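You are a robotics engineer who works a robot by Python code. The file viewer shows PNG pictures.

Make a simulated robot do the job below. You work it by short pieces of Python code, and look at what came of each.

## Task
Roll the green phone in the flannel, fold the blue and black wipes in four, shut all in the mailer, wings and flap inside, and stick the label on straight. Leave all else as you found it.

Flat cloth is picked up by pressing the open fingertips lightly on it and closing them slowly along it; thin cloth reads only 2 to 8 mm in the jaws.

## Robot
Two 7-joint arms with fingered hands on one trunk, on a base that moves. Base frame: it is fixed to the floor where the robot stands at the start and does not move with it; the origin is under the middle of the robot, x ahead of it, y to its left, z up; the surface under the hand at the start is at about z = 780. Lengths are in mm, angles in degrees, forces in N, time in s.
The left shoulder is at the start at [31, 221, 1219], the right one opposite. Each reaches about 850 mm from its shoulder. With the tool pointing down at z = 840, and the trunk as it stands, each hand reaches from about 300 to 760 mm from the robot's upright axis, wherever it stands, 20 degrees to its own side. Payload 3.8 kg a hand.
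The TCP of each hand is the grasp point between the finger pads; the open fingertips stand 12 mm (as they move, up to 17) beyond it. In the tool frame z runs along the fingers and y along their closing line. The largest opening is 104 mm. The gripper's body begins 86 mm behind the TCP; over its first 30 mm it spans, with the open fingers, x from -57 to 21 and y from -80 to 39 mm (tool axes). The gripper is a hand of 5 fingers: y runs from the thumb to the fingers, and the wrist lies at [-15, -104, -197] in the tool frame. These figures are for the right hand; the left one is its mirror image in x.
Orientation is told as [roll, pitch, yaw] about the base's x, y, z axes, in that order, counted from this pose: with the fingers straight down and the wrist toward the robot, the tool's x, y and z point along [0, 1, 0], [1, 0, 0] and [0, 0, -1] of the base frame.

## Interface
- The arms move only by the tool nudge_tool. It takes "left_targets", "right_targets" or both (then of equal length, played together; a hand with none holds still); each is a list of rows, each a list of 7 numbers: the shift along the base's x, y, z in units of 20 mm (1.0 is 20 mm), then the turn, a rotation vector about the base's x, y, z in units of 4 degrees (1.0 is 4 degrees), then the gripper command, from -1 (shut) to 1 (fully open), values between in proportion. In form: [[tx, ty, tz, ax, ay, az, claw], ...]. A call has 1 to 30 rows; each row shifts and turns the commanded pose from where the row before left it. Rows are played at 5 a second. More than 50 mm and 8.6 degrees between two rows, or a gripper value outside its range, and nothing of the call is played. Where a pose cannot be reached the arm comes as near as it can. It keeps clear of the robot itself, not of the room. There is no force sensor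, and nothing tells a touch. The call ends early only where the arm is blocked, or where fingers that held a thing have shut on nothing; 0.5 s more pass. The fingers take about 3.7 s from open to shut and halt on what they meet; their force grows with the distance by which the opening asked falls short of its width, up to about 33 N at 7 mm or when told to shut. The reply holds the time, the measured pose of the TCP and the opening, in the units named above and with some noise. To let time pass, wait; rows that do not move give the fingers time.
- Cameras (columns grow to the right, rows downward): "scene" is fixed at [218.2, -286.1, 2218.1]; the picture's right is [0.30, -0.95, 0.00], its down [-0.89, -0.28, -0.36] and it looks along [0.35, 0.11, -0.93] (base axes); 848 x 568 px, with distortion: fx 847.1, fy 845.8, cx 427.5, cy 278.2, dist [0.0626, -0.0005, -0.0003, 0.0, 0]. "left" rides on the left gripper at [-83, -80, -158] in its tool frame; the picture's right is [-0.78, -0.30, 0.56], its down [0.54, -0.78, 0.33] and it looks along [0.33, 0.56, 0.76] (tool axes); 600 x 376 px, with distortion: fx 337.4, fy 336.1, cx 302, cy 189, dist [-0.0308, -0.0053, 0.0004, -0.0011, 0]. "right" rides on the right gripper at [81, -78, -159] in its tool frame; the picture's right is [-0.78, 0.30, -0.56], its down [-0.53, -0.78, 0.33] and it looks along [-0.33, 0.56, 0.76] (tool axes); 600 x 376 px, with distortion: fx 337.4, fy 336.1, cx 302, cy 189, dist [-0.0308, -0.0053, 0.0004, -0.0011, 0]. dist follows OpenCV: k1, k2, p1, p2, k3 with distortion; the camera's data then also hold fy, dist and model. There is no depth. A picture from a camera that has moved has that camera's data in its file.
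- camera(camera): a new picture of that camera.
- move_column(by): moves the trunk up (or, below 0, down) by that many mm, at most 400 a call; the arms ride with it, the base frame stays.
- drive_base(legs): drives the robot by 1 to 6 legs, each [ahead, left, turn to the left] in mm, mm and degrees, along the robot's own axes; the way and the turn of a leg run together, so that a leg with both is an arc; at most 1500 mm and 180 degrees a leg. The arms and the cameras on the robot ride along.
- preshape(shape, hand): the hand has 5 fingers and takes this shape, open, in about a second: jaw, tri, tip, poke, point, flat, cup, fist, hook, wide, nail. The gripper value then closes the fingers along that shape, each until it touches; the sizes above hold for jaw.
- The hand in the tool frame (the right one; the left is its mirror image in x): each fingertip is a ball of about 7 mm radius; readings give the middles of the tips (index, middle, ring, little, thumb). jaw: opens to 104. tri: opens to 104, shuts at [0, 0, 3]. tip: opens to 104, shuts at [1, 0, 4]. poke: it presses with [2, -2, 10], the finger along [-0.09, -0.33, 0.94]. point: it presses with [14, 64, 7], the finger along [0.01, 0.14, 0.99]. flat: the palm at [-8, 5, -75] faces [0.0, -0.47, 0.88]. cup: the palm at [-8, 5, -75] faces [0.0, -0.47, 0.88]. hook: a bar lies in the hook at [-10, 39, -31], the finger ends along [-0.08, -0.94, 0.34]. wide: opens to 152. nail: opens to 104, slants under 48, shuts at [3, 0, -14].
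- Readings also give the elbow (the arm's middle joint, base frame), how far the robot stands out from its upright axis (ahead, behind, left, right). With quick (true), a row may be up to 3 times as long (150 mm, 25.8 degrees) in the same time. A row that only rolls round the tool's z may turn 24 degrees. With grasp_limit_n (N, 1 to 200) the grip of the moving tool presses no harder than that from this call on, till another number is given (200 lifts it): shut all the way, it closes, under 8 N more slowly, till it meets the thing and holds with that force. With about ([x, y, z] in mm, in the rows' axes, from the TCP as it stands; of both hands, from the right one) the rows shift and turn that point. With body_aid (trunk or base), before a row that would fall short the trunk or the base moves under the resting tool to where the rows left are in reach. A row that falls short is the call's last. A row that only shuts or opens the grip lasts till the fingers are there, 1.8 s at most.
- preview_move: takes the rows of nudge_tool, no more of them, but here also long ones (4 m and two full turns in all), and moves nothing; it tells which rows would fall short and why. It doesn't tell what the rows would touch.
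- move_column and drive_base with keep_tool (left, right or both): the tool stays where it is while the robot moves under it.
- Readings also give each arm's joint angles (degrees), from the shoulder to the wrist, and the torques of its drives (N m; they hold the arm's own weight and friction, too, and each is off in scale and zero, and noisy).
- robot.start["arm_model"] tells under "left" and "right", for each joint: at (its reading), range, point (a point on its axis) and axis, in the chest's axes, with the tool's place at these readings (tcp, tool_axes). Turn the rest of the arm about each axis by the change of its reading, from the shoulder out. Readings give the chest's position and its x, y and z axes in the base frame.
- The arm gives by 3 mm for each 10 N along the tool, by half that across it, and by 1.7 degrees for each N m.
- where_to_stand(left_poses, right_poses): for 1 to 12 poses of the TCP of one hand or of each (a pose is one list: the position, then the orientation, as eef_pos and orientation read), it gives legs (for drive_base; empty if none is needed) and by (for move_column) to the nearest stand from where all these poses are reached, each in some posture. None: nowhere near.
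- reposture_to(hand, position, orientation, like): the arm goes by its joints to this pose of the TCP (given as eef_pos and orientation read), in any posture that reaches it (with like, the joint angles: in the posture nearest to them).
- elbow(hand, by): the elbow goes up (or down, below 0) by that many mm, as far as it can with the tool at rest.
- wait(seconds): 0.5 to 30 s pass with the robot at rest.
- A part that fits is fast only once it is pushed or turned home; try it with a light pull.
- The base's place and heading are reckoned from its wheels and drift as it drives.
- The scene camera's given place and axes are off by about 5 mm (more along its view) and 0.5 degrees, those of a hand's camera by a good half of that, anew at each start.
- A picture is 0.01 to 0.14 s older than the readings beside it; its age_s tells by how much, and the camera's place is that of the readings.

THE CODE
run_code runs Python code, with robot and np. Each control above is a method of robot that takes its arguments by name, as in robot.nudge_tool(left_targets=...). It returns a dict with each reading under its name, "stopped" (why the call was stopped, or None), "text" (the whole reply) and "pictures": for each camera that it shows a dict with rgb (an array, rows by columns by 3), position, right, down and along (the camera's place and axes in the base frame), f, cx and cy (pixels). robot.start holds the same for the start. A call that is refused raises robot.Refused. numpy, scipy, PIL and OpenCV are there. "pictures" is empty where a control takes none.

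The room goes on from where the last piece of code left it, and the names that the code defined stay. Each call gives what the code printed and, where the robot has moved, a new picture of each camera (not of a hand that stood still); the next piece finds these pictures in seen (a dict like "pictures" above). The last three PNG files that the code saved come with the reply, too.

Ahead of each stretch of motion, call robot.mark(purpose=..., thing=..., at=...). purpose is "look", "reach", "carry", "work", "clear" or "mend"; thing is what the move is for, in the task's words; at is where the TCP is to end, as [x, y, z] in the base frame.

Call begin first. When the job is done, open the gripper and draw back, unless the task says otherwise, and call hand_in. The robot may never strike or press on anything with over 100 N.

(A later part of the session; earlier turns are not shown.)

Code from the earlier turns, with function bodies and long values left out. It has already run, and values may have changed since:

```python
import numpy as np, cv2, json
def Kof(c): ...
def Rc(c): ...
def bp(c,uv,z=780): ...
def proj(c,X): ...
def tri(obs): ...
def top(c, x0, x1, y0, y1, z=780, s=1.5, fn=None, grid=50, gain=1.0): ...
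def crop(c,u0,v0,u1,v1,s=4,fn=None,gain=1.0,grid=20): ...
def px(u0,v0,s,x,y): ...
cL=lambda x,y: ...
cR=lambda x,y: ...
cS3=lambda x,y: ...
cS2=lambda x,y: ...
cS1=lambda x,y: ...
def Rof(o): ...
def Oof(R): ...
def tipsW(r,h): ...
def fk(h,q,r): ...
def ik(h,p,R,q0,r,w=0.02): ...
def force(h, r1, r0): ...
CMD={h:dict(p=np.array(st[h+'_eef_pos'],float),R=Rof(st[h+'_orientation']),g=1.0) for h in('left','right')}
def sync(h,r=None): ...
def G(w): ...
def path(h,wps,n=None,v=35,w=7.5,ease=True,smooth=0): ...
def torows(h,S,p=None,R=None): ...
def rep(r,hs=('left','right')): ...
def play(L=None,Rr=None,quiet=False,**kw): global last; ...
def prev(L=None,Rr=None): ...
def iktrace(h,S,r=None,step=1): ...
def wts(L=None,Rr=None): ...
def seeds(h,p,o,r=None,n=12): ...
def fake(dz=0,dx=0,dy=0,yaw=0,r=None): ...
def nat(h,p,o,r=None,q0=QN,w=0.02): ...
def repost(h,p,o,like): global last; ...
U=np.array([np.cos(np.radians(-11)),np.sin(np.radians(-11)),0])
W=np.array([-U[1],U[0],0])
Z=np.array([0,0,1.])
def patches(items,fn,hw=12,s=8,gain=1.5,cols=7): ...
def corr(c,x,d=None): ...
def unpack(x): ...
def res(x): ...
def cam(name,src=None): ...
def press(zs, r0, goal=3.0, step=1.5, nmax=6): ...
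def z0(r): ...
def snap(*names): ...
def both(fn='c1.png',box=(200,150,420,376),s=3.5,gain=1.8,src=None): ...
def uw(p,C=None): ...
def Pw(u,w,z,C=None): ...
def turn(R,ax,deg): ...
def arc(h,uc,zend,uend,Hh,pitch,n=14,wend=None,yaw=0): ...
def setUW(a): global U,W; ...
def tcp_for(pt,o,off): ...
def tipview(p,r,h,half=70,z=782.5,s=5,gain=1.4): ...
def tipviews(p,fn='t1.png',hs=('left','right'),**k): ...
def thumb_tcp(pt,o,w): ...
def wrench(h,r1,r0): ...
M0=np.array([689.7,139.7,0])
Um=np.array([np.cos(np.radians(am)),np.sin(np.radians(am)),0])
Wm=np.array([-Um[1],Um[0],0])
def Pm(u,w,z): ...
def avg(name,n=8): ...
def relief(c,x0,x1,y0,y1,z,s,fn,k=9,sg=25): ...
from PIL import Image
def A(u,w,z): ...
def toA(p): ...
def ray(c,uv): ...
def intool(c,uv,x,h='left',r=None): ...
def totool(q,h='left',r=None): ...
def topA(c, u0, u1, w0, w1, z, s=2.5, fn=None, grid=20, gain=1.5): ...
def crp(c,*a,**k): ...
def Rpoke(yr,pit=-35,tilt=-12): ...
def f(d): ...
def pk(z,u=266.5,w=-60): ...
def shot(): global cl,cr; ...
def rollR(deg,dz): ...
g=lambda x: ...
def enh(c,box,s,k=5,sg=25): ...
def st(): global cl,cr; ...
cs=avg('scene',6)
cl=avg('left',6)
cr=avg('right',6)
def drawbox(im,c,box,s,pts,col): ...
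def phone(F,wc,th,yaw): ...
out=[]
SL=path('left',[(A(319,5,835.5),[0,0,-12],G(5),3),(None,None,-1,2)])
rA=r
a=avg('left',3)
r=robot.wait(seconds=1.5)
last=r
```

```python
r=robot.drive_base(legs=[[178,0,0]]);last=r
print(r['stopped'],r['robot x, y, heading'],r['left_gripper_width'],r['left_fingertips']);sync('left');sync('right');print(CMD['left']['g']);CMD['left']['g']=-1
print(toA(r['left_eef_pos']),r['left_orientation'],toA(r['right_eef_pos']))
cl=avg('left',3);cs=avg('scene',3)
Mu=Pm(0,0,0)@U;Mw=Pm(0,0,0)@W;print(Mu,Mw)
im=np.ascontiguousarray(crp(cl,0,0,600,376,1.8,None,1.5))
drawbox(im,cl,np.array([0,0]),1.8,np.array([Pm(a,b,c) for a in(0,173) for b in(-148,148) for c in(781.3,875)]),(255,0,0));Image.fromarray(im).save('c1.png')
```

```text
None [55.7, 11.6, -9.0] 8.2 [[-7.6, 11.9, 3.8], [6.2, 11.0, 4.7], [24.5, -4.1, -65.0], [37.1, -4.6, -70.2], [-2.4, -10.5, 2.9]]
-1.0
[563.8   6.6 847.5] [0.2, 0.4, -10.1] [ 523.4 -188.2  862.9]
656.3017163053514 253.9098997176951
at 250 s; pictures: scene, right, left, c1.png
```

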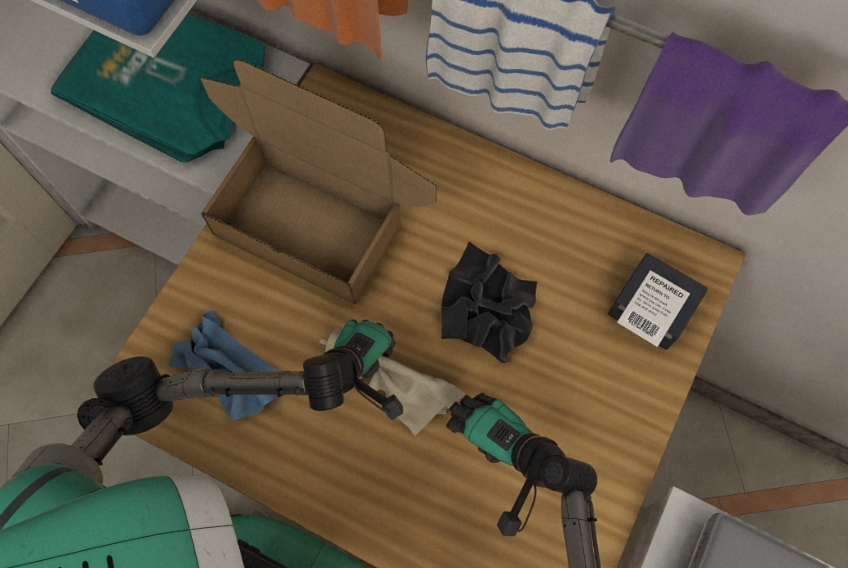

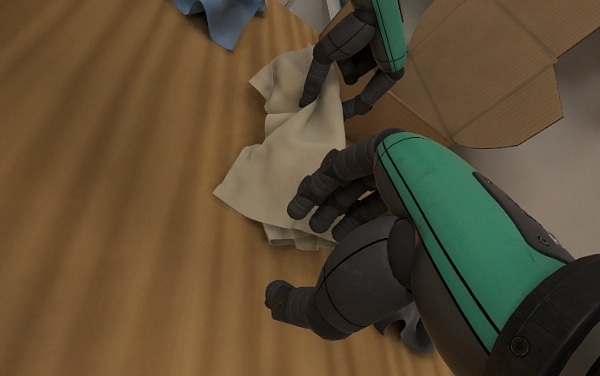

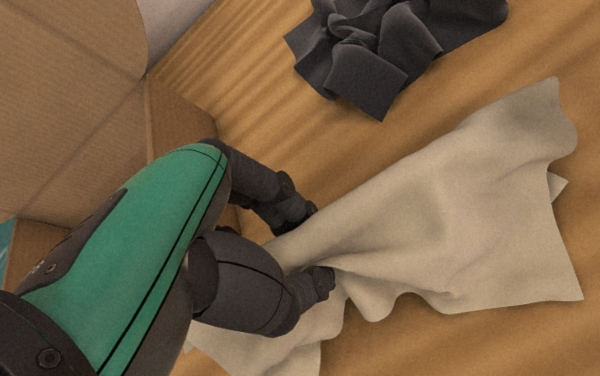

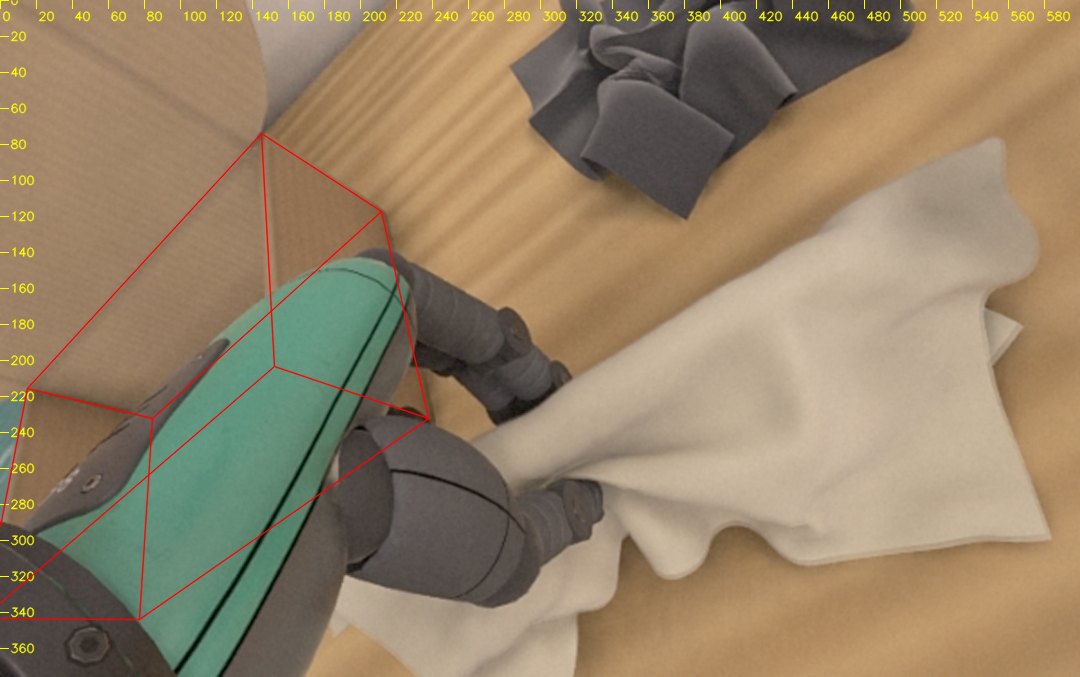

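```python
oM=[0,0,-9.64]
SL=path('left',[(A(568,15,865),oM,None,2),(A(585,70,930),None,None,4),(A(630,170,985),None,None,5),(A(705,255,990),None,None,5),(Pm(90,22,975),None,None,3)],smooth=2)
iktrace('left',SL,step=5)
r=prev(SL+path('left',[(Pm(88,22,880),None,None,1)])+[[Pm(100,22,797),Rof(oM),-1]])
if 'every row' in r['text']:
    r=play(SL);print(last['left_fingertips'])
    cl=avg('left',3);cr=avg('right',3);cs=avg('scene',3)
    im=np.ascontiguousarray(crp(cl,0,0,600,376,1.8,None,1.5))
    drawbox(im,cl,np.array([0,0]),1.8,np.array([Pm(a,b,c) for a in(0,173) for b in(-148,148) for c in(781.3,875)]),(255,0,0));Image.fromarray(im).save('c1.png')
    crp(cs,170,50,450,320,3.5,'c2.png',1.4)
```

```text
0 [560. -84. 857.] [  0.   0. -10.] [  58.   16.  -56.  108.   18. -100.   58.] 0.0 0.0 elbow [382. 241. 925.]
5 [591. -28. 928.] [  0.   0. -10.] [  63.   21.  -46.  111.   26. -104.   51.] 0.0 0.0 elbow [397. 269. 953.]
10 [652.  60. 981.] [  0.   0. -10.] [  67.   30.  -36.  106.   36. -102.   39.] 0.0 0.0 elbow [403. 312. 983.]
15 [737. 129. 988.] [  0.   0. -10.] [ 72.  32. -33.  87.  39. -92.  25.] 0.0 0.0 elbow [ 410.  323. 1008.]
18 [782. 146. 975.] [  0.   0. -10.] [ 76.  29. -33.  73.  39. -86.  18.] 0.0 0.0 elbow [ 420.  309. 1021.]
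every row is in reach
left fingertips at the last pose, as now bent (base frame): [[800.0, 135.0, 795.0], [801.0, 149.0, 795.0], [789.0, 171.0, 864.0], [790.0, 183.0, 869.0], [778.0, 145.0, 796.0]]
left [779.9, 146.8, 976.6] [0.2, 0.1, -9.9] w 8.2 err [-2.2  0.5  1.6] q [76, 28, -33, 73, 38, -86, 18]
[[-7.6, 11.9, 3.8], [6.2, 11.0, 4.7], [24.5, -4.1, -65.0], [37.1, -4.6, -70.2], [-2.4, -10.5, 2.9]]
at 255 s; pictures: scene, left, c1.png, c2.png
```

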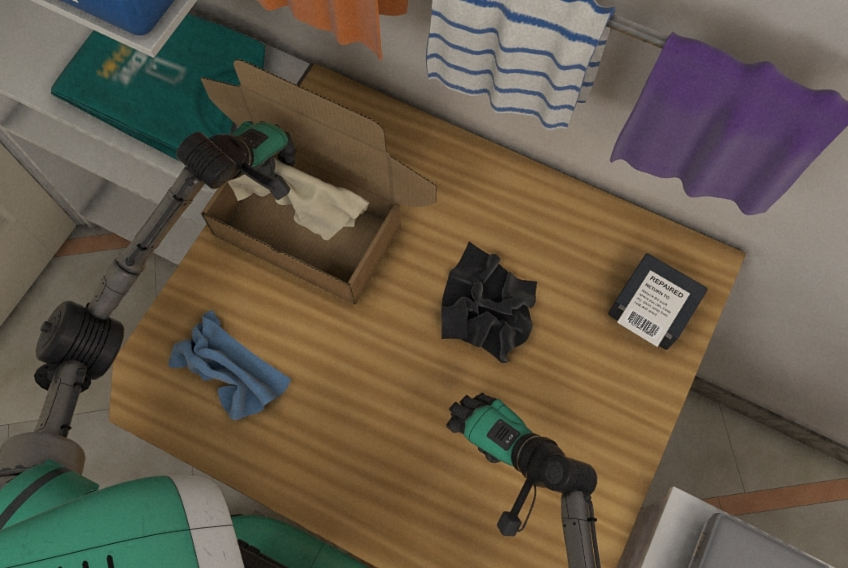

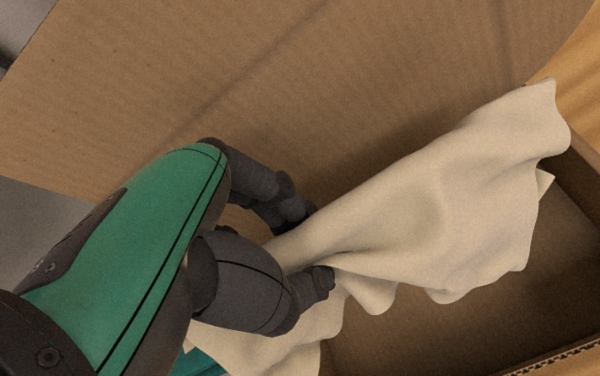

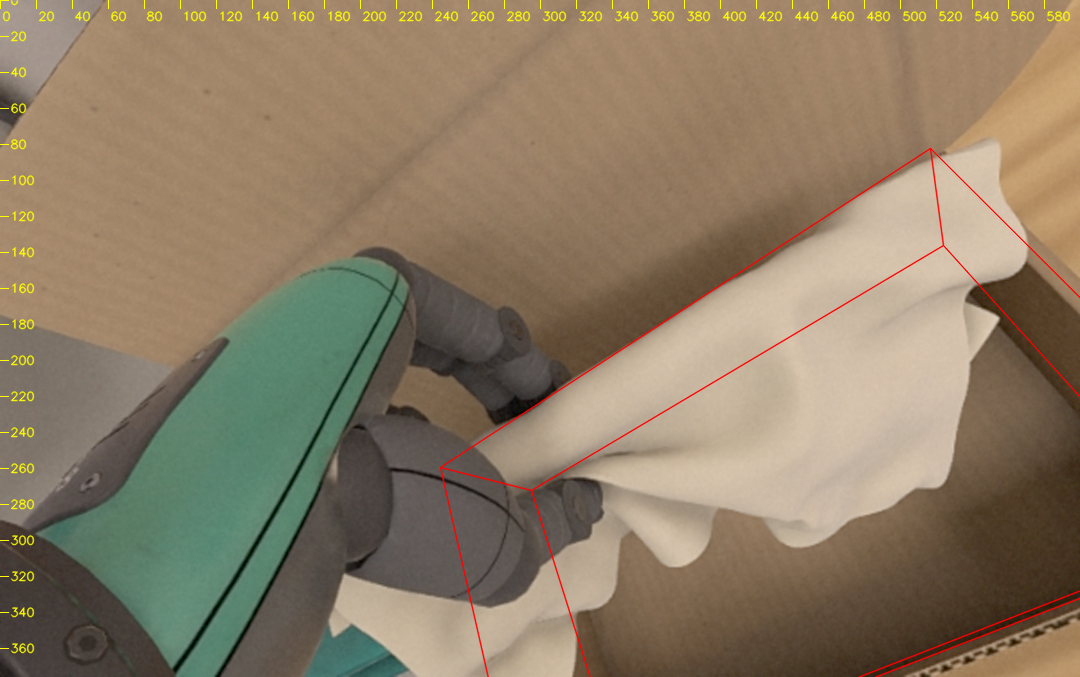

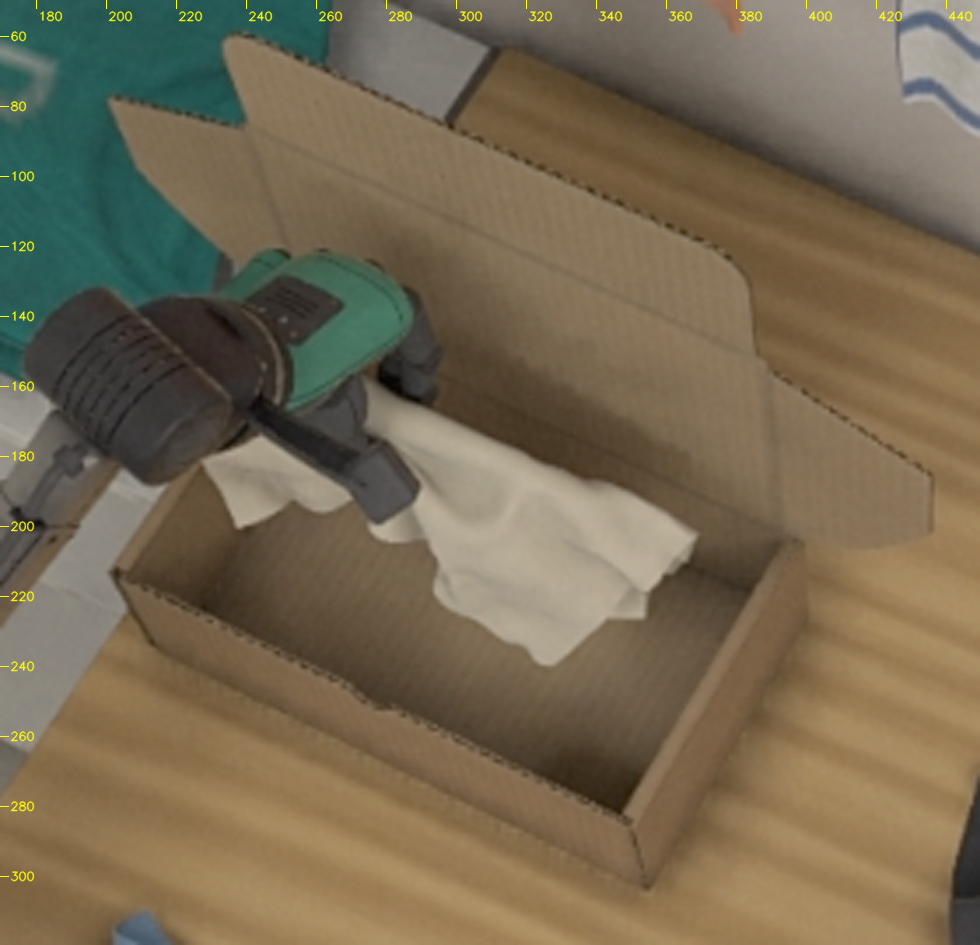

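```python
def toM(p): d=np.array(p,float)-M0;return np.array([d@Um,d@Wm,p[2]]).round(1)
for nm,a,b in [('top right',(554,80),(368,203)),('inner right',(555,177),(354,226)),('tail right',(524,269),(326,239)),('left',(186,353),(227,180))]:
    t=tri([(cl,a),(cs,b)]);print(nm,toM(t[0]),t[1])
for z in (900,920,940): print(z,toM(bp(cs,(238,200),z)),toM(bp(cs,(227,180),z)))
print(toM(last['left_eef_pos']))
```

```text
top right [ 109.3 -129.4  965.7] [2.2, 2.2]
inner right [  82.9 -113.   913.4] [1.2, 1.2]
tail right [ 51.1 -72.  881.3] [1.7, 1.7]
left [  39.9   72.4 1021.4] [15.9, 15.9]
900 [ 41.2  91.6 900. ] [ 65.5 128.7 900. ]
920 [ 34.6  82.6 920. ] [ 58.5 119.2 920. ]
940 [ 28.   73.7 940. ] [ 51.5 109.6 940. ]
[ 87.7  22.1 976.6]
at 255 s; pictures: none, as the robot has not moved
```

```python
SL=path('left',[(Pm(95,26,935),None,None,3),(Pm(97,26,882),None,None,3),(Pm(75,26,856),None,None,3),(Pm(53,26,843),None,None,3)],smooth=1)
r0=play(SL);print(last['left_fingertips'],toM(r0['left_eef_pos']))
r=play(path('left',[(Pm(52,26,837),None,None,2)]));print(force('left',r,r0),toM(r['left_eef_pos']))
cl=avg('left',3);cs=avg('scene',3)
crp(cl,0,0,600,376,1.8,'c1.png',1.7);crp(cs,170,100,450,320,3.5,'c2.png',1.5)
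```

```text
left [743.9, 157.0, 844.6] [0.2, -0.1, -9.8] w 8.2 err [-2.4  0.5  1.6] q [56, 35, -33, 85, 36, -75, 23]
[[-7.6, 11.9, 3.8], [6.2, 11.0, 4.7], [24.5, -4.1, -65.0], [37.1, -4.6, -70.2], [-2.4, -10.5, 2.9]] [ 50.5  26.1 844.6]
left [742.5, 157.2, 839.0] [0.1, 0.0, -9.8] w 8.2 err [-2.8  0.6  2. ] q [55, 35, -33, 85, 36, -74, 23]
[-1.59035301  0.82956763  0.87677722] [ 49.1  26.1 839. ]
at 258 s; pictures: scene, left, c1.png, c2.png
```

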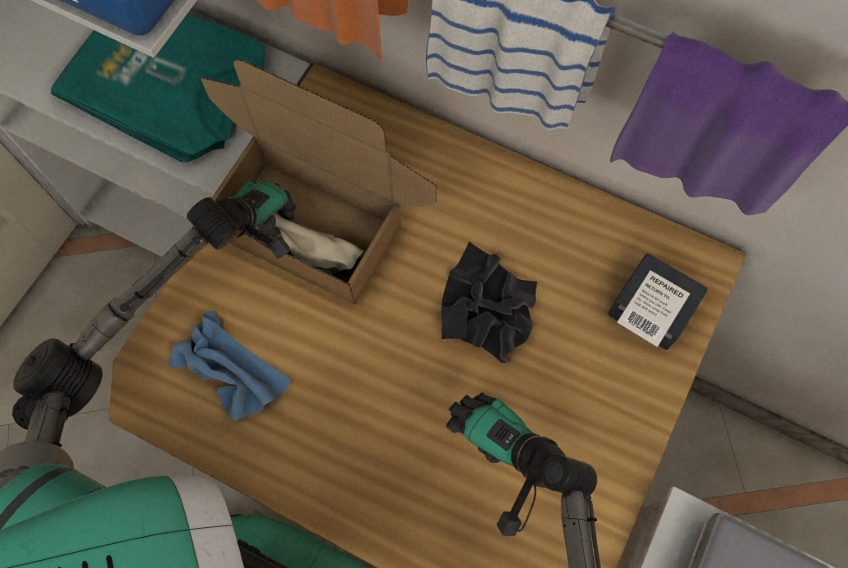

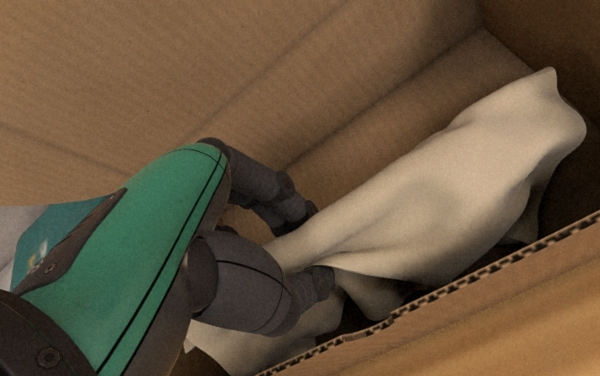

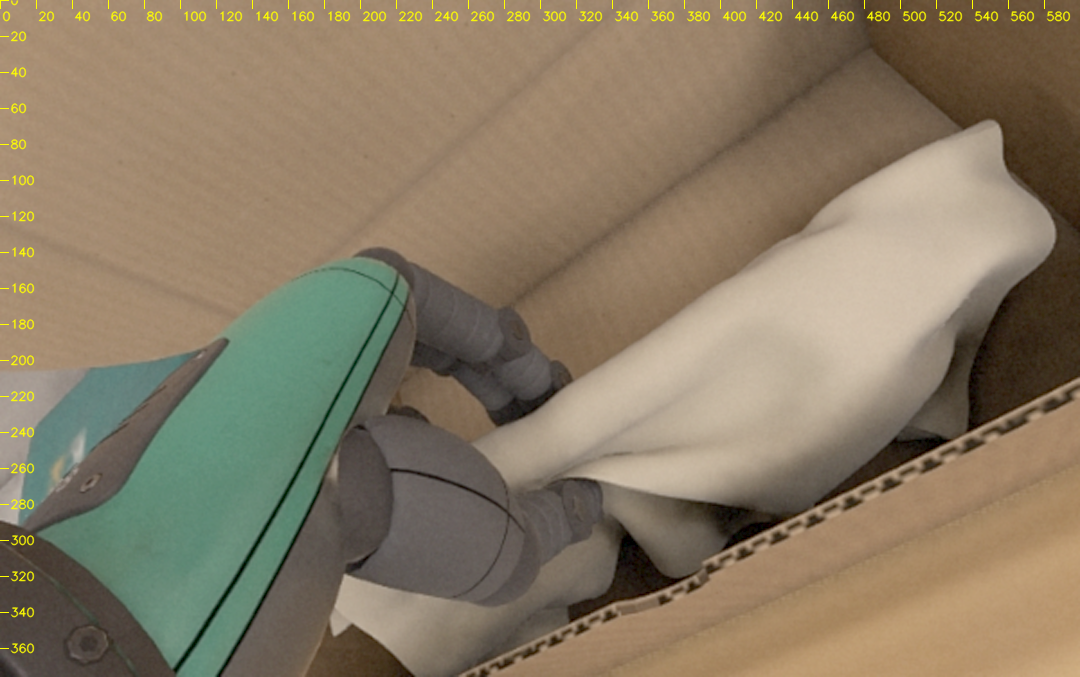

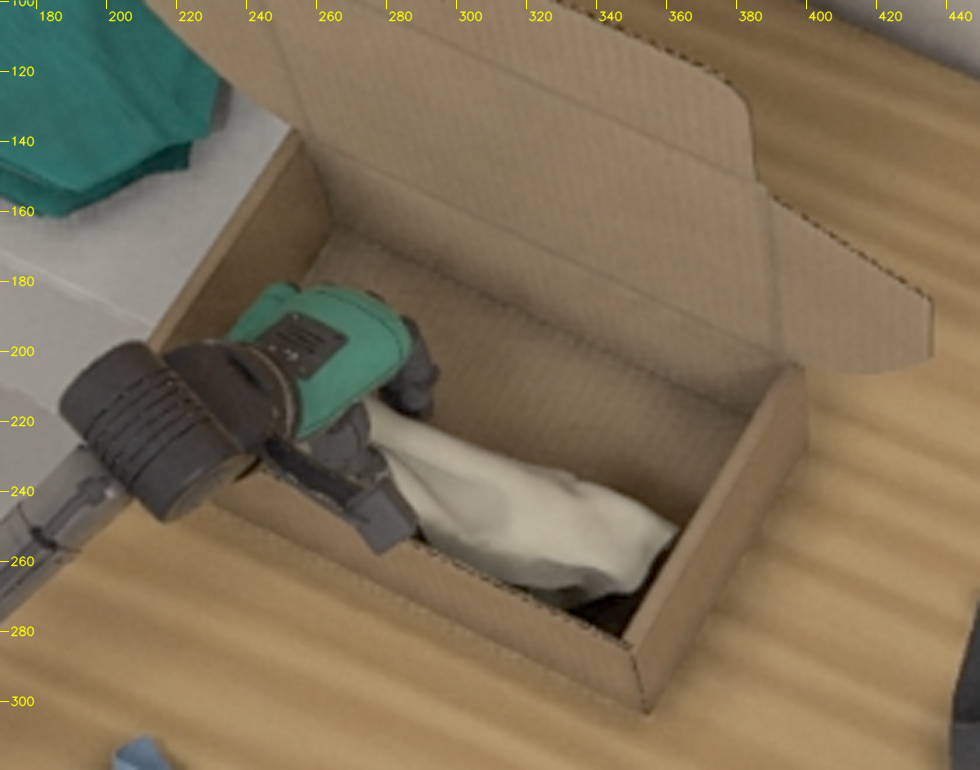

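```python
def Q(u,z,w=26): return Pm(u+2.6,w,z-1.8)
SL=path('left',[(Q(52,836),None,None,1),(Q(55,836),None,G(15),2),(Q(62,837),None,G(17),2),(Q(73,832.5),None,G(22),3),(Q(83,823.5),None,G(32),3)])
r=play(SL);print(force('left',r,r0),toM(r['left_eef_pos']),r['left_fingertips'])
cl=avg('left',3);cs=avg('scene',3)
crp(cl,0,0,600,376,1.8,'c1.png',1.7);crp(cs,170,100,450,320,3.5,'c2.png',1.5)
```

```text
left [775.8, 150.9, 823.6] [0.1, 0.0, -9.9] w 33.5 err [-2.6 -0.1  1.9] q [60, 30, -35, 73, 34, -70, 19]
[2.24722103 1.10798748 0.06433643] [ 83.   25.5 823.6] [[-9.2, 24.1, 4.0], [8.7, 23.0, 4.5], [25.3, -6.8, -54.7], [37.2, -7.5, -62.0], [-0.4, -24.0, 3.2]]
at 261 s; pictures: scene, left, c1.png, c2.png
```

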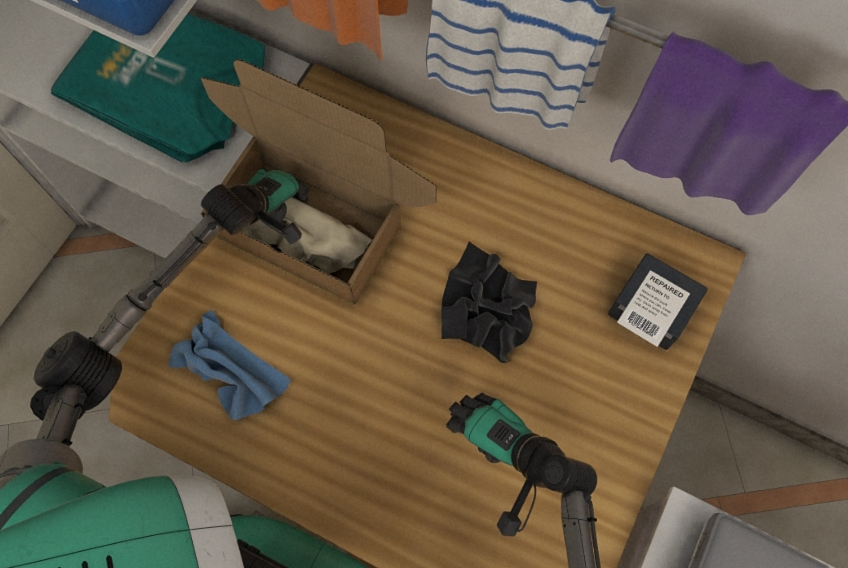

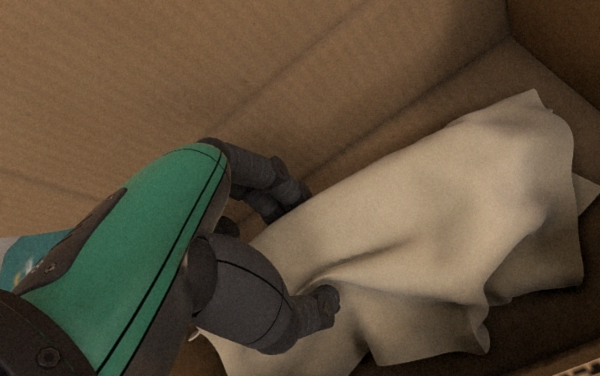

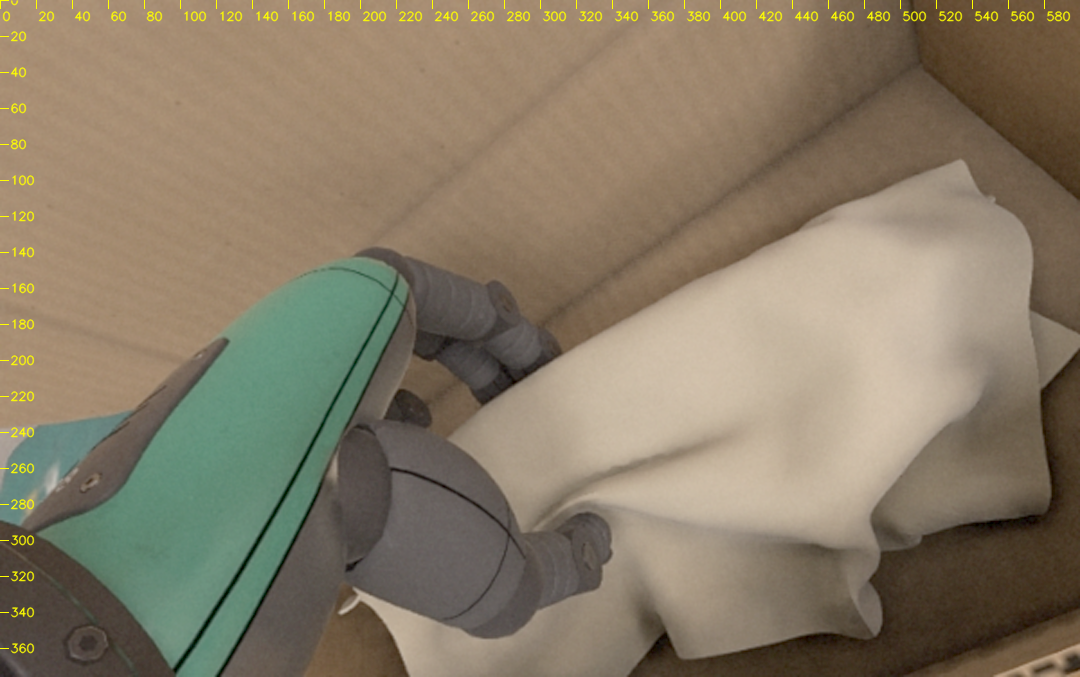

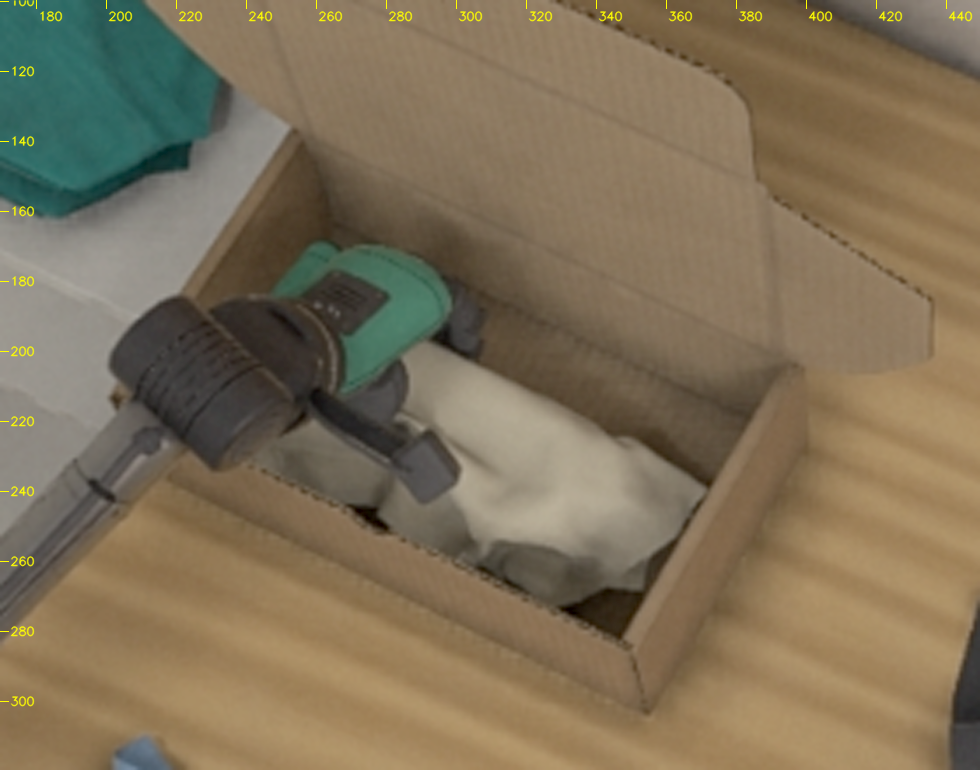

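```python
SL=path('left',[(Q(88.5,813),None,G(47),4),(Q(89,803),None,G(66),4),(Q(90,798),None,G(76),3)])
r=play(SL);print(force('left',r,r0),toM(r['left_eef_pos']),r['left_fingertips'])
cl=avg('left',3);cs=avg('scene',3)
crp(cl,0,0,600,376,1.8,'c1.png',1.7);crp(cs,170,100,450,320,3.5,'c2.png',1.5)
```

```text
left [782.4, 150.5, 799.6] [0.1, 0.1, -9.9] w 75.5 err [-2.9  0.7  3.4] q [59, 29, -35, 69, 34, -66, 18]
[1.19354663 2.16022234 4.80344739] [ 89.6  26.2 799.6] [[-8.7, 43.8, 3.8], [7.5, 44.2, 4.3], [25.3, -6.8, -54.7], [37.2, -7.5, -62.0], [0.3, -47.3, 3.1]]
at 264 s; pictures: scene, left, c1.png, c2.png
```

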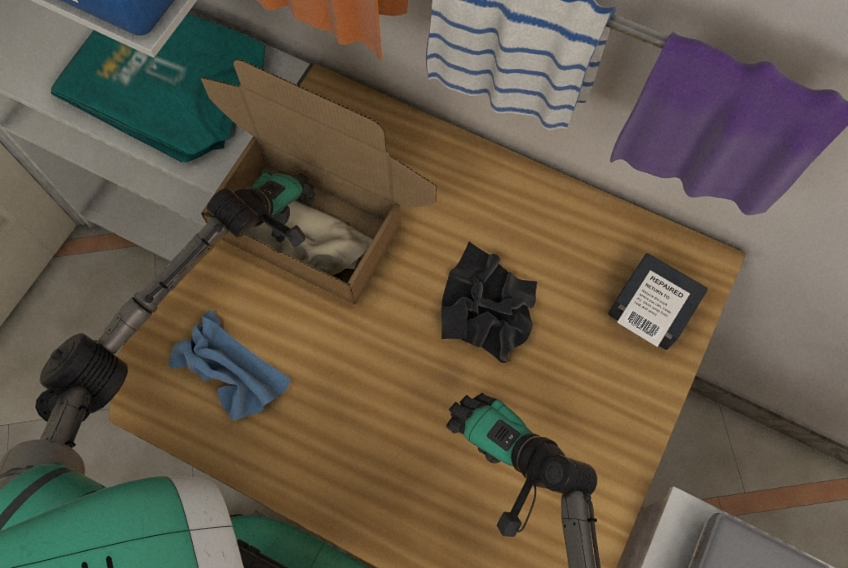

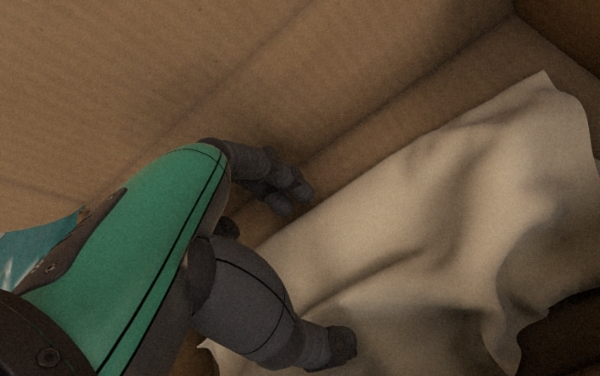

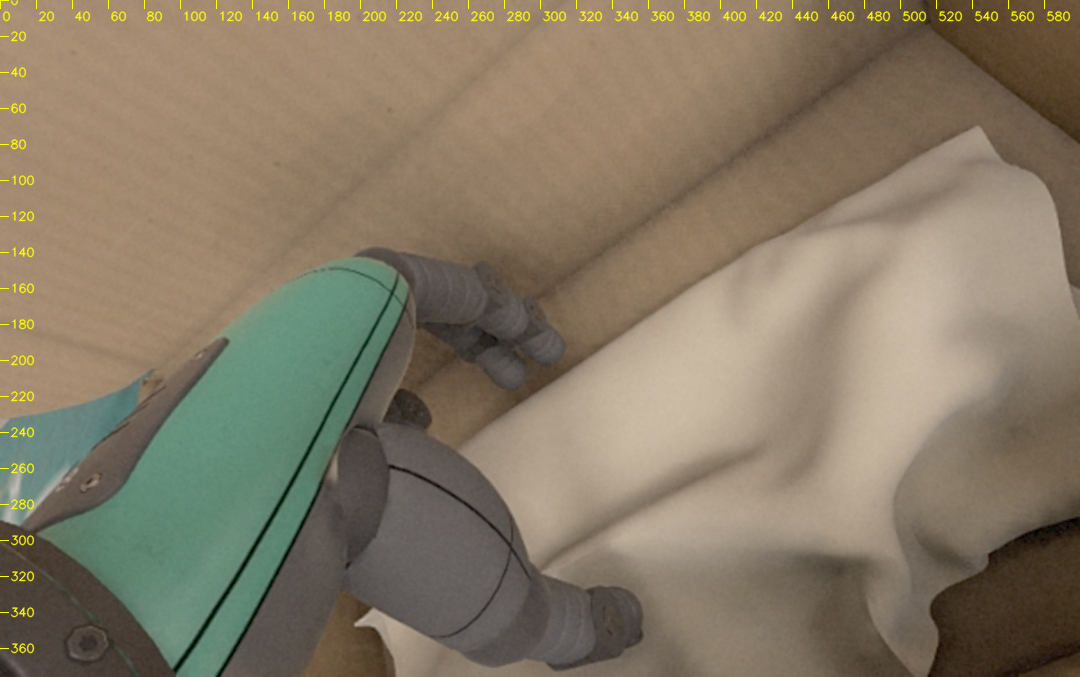

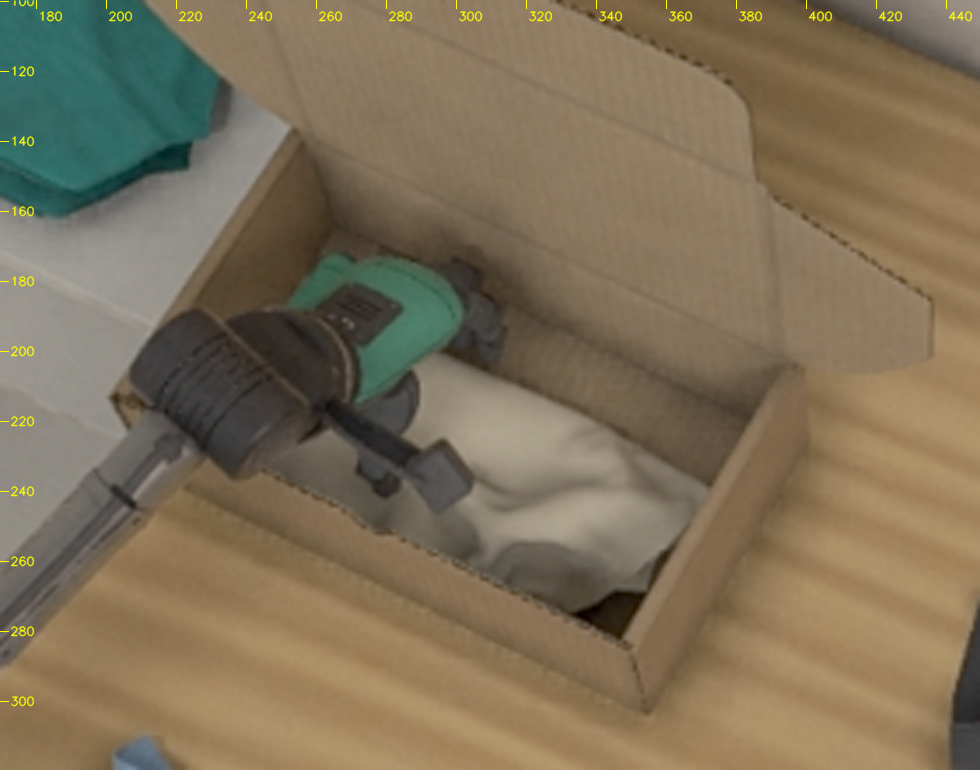

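```python
cs=avg('scene',10);cr=avg('right',6)
topA(cs,340,600,90,400,788,3.2,'t1.png',20,1.6)
topA(cs,630,900,-230,20,788,3.6,'t2.png',20,2.4)
crp(cr,0,0,600,376,1.8,'c1.png',1.7)
```

```text
at 264 s; pictures: t1.png, t2.png, c1.png
```

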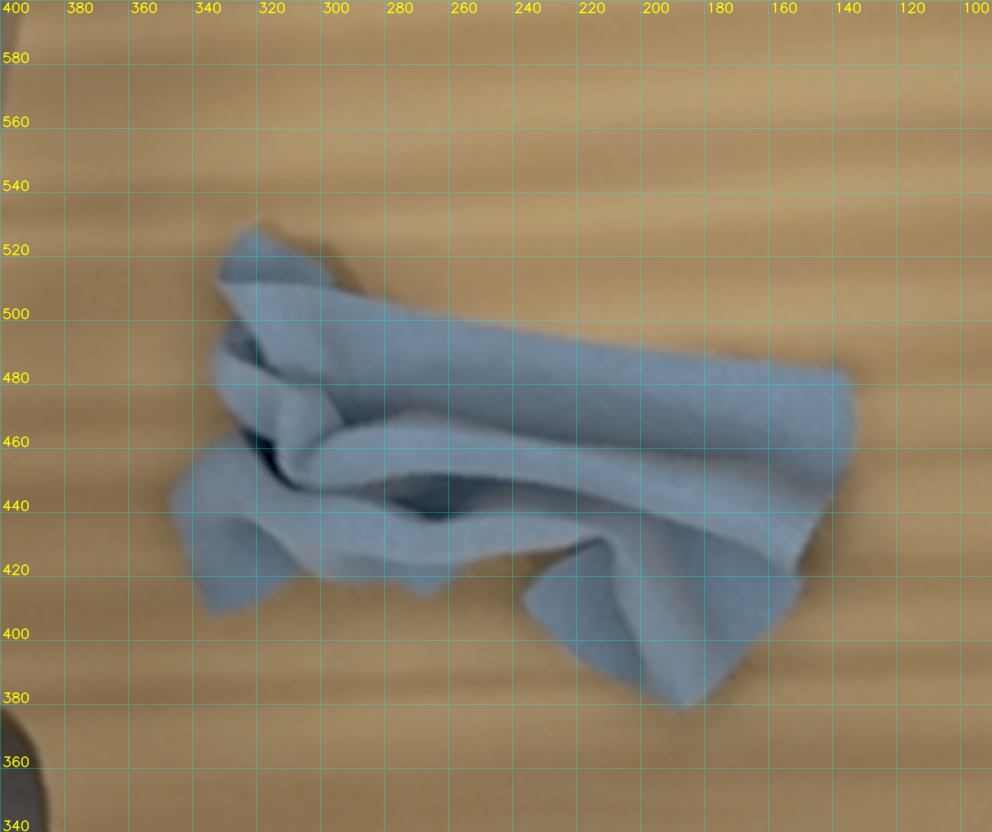

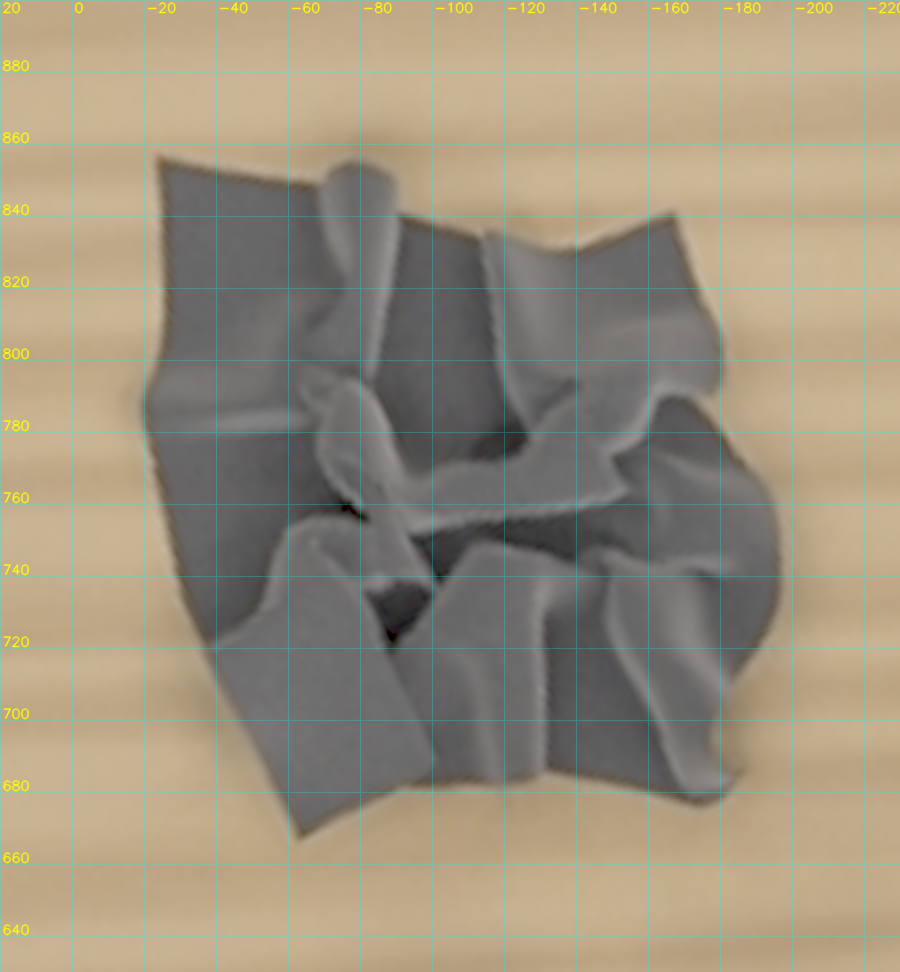

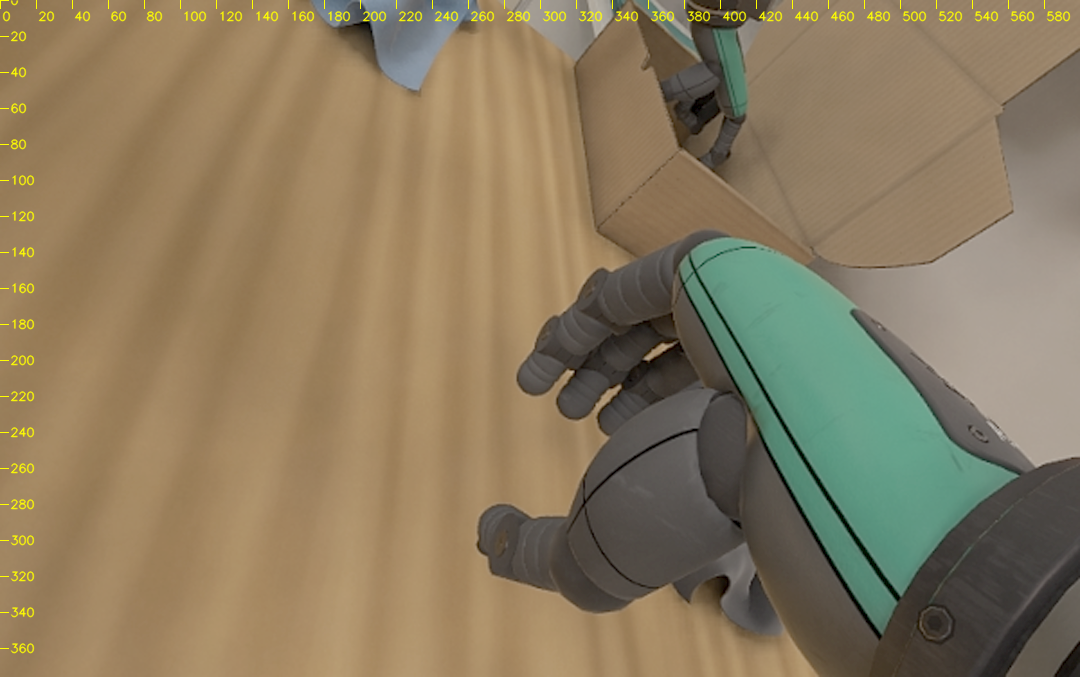

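```python
robot.mark(purpose='clear',thing='green phone rolled in the flannel',at=Pm(85,26,915).round().tolist())
SL=path('left',[(Q(88,803),None,G(84),2),(Q(86,850),None,None,3),(Q(80,915),None,G(75),3)])
r=play(SL);cm=avg('left',4);crp(cm,0,0,600,376,1.8,'c3.png',1.8)
robot.mark(purpose='reach',thing='blue wipe',at=A(500,305,850).round().tolist())
SL=path('left',[(A(640,295,925),[0,0,-14],G(65),4),(A(540,305,895),[0,0,-22],G(60),4),(A(505,305,862),[0,0,-25],None,3)],smooth=2)
SR=path('right',[(A(500,-40,875),[0,-7,42],G(50),5),(A(470,125,862),[0,0,15],G(58),6)],smooth=2)
r=prev(SL,SR)
if 'every row' in r['text']:
    r=play(SL,SR)
    cl=avg('left',4);cr=avg('right',4)
    crp(cl,150,60,600,376,2.4,'c1.png',1.7);crp(cr,0,0,450,376,2.4,'c2.png',1.9)
```

```text
left [772.6, 152.0, 915.5] [0.2, 0.0, -9.8] w 78.7 err [-2.9  0.5  2.3] q [68, 31, -34, 77, 38, -80, 19]
every row is in reach
left fingertips at the last pose, as now bent (base frame): [[584.0, 190.0, 861.0], [591.0, 205.0, 861.0], [551.0, 242.0, 920.0], [554.0, 252.0, 927.0], [506.0, 235.0, 860.0]]
right fingertips at the last pose, as now bent (base frame): [[506.0, 57.0, 860.0], [510.0, 41.0, 860.0], [515.0, 24.0, 864.0], [520.0, 11.0, 876.0], [455.0, 37.0, 861.0]]
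left [546.7, 215.4, 864.6] [0.0, -0.2, -25.0] w 60.7 err [-2.5 -0.2  2.6] q [6, 68, 3, 130, 58, -68, 22]
right [481.1, 43.7, 864.2] [-0.1, 0.1, 15.0] w 57.1 err [-3.2 -0.3  2.2] q [83, 18, -84, 117, 40, -86, 71]
at 269 s; pictures: scene, right, left, c3.png, c1.png, c2.png
```

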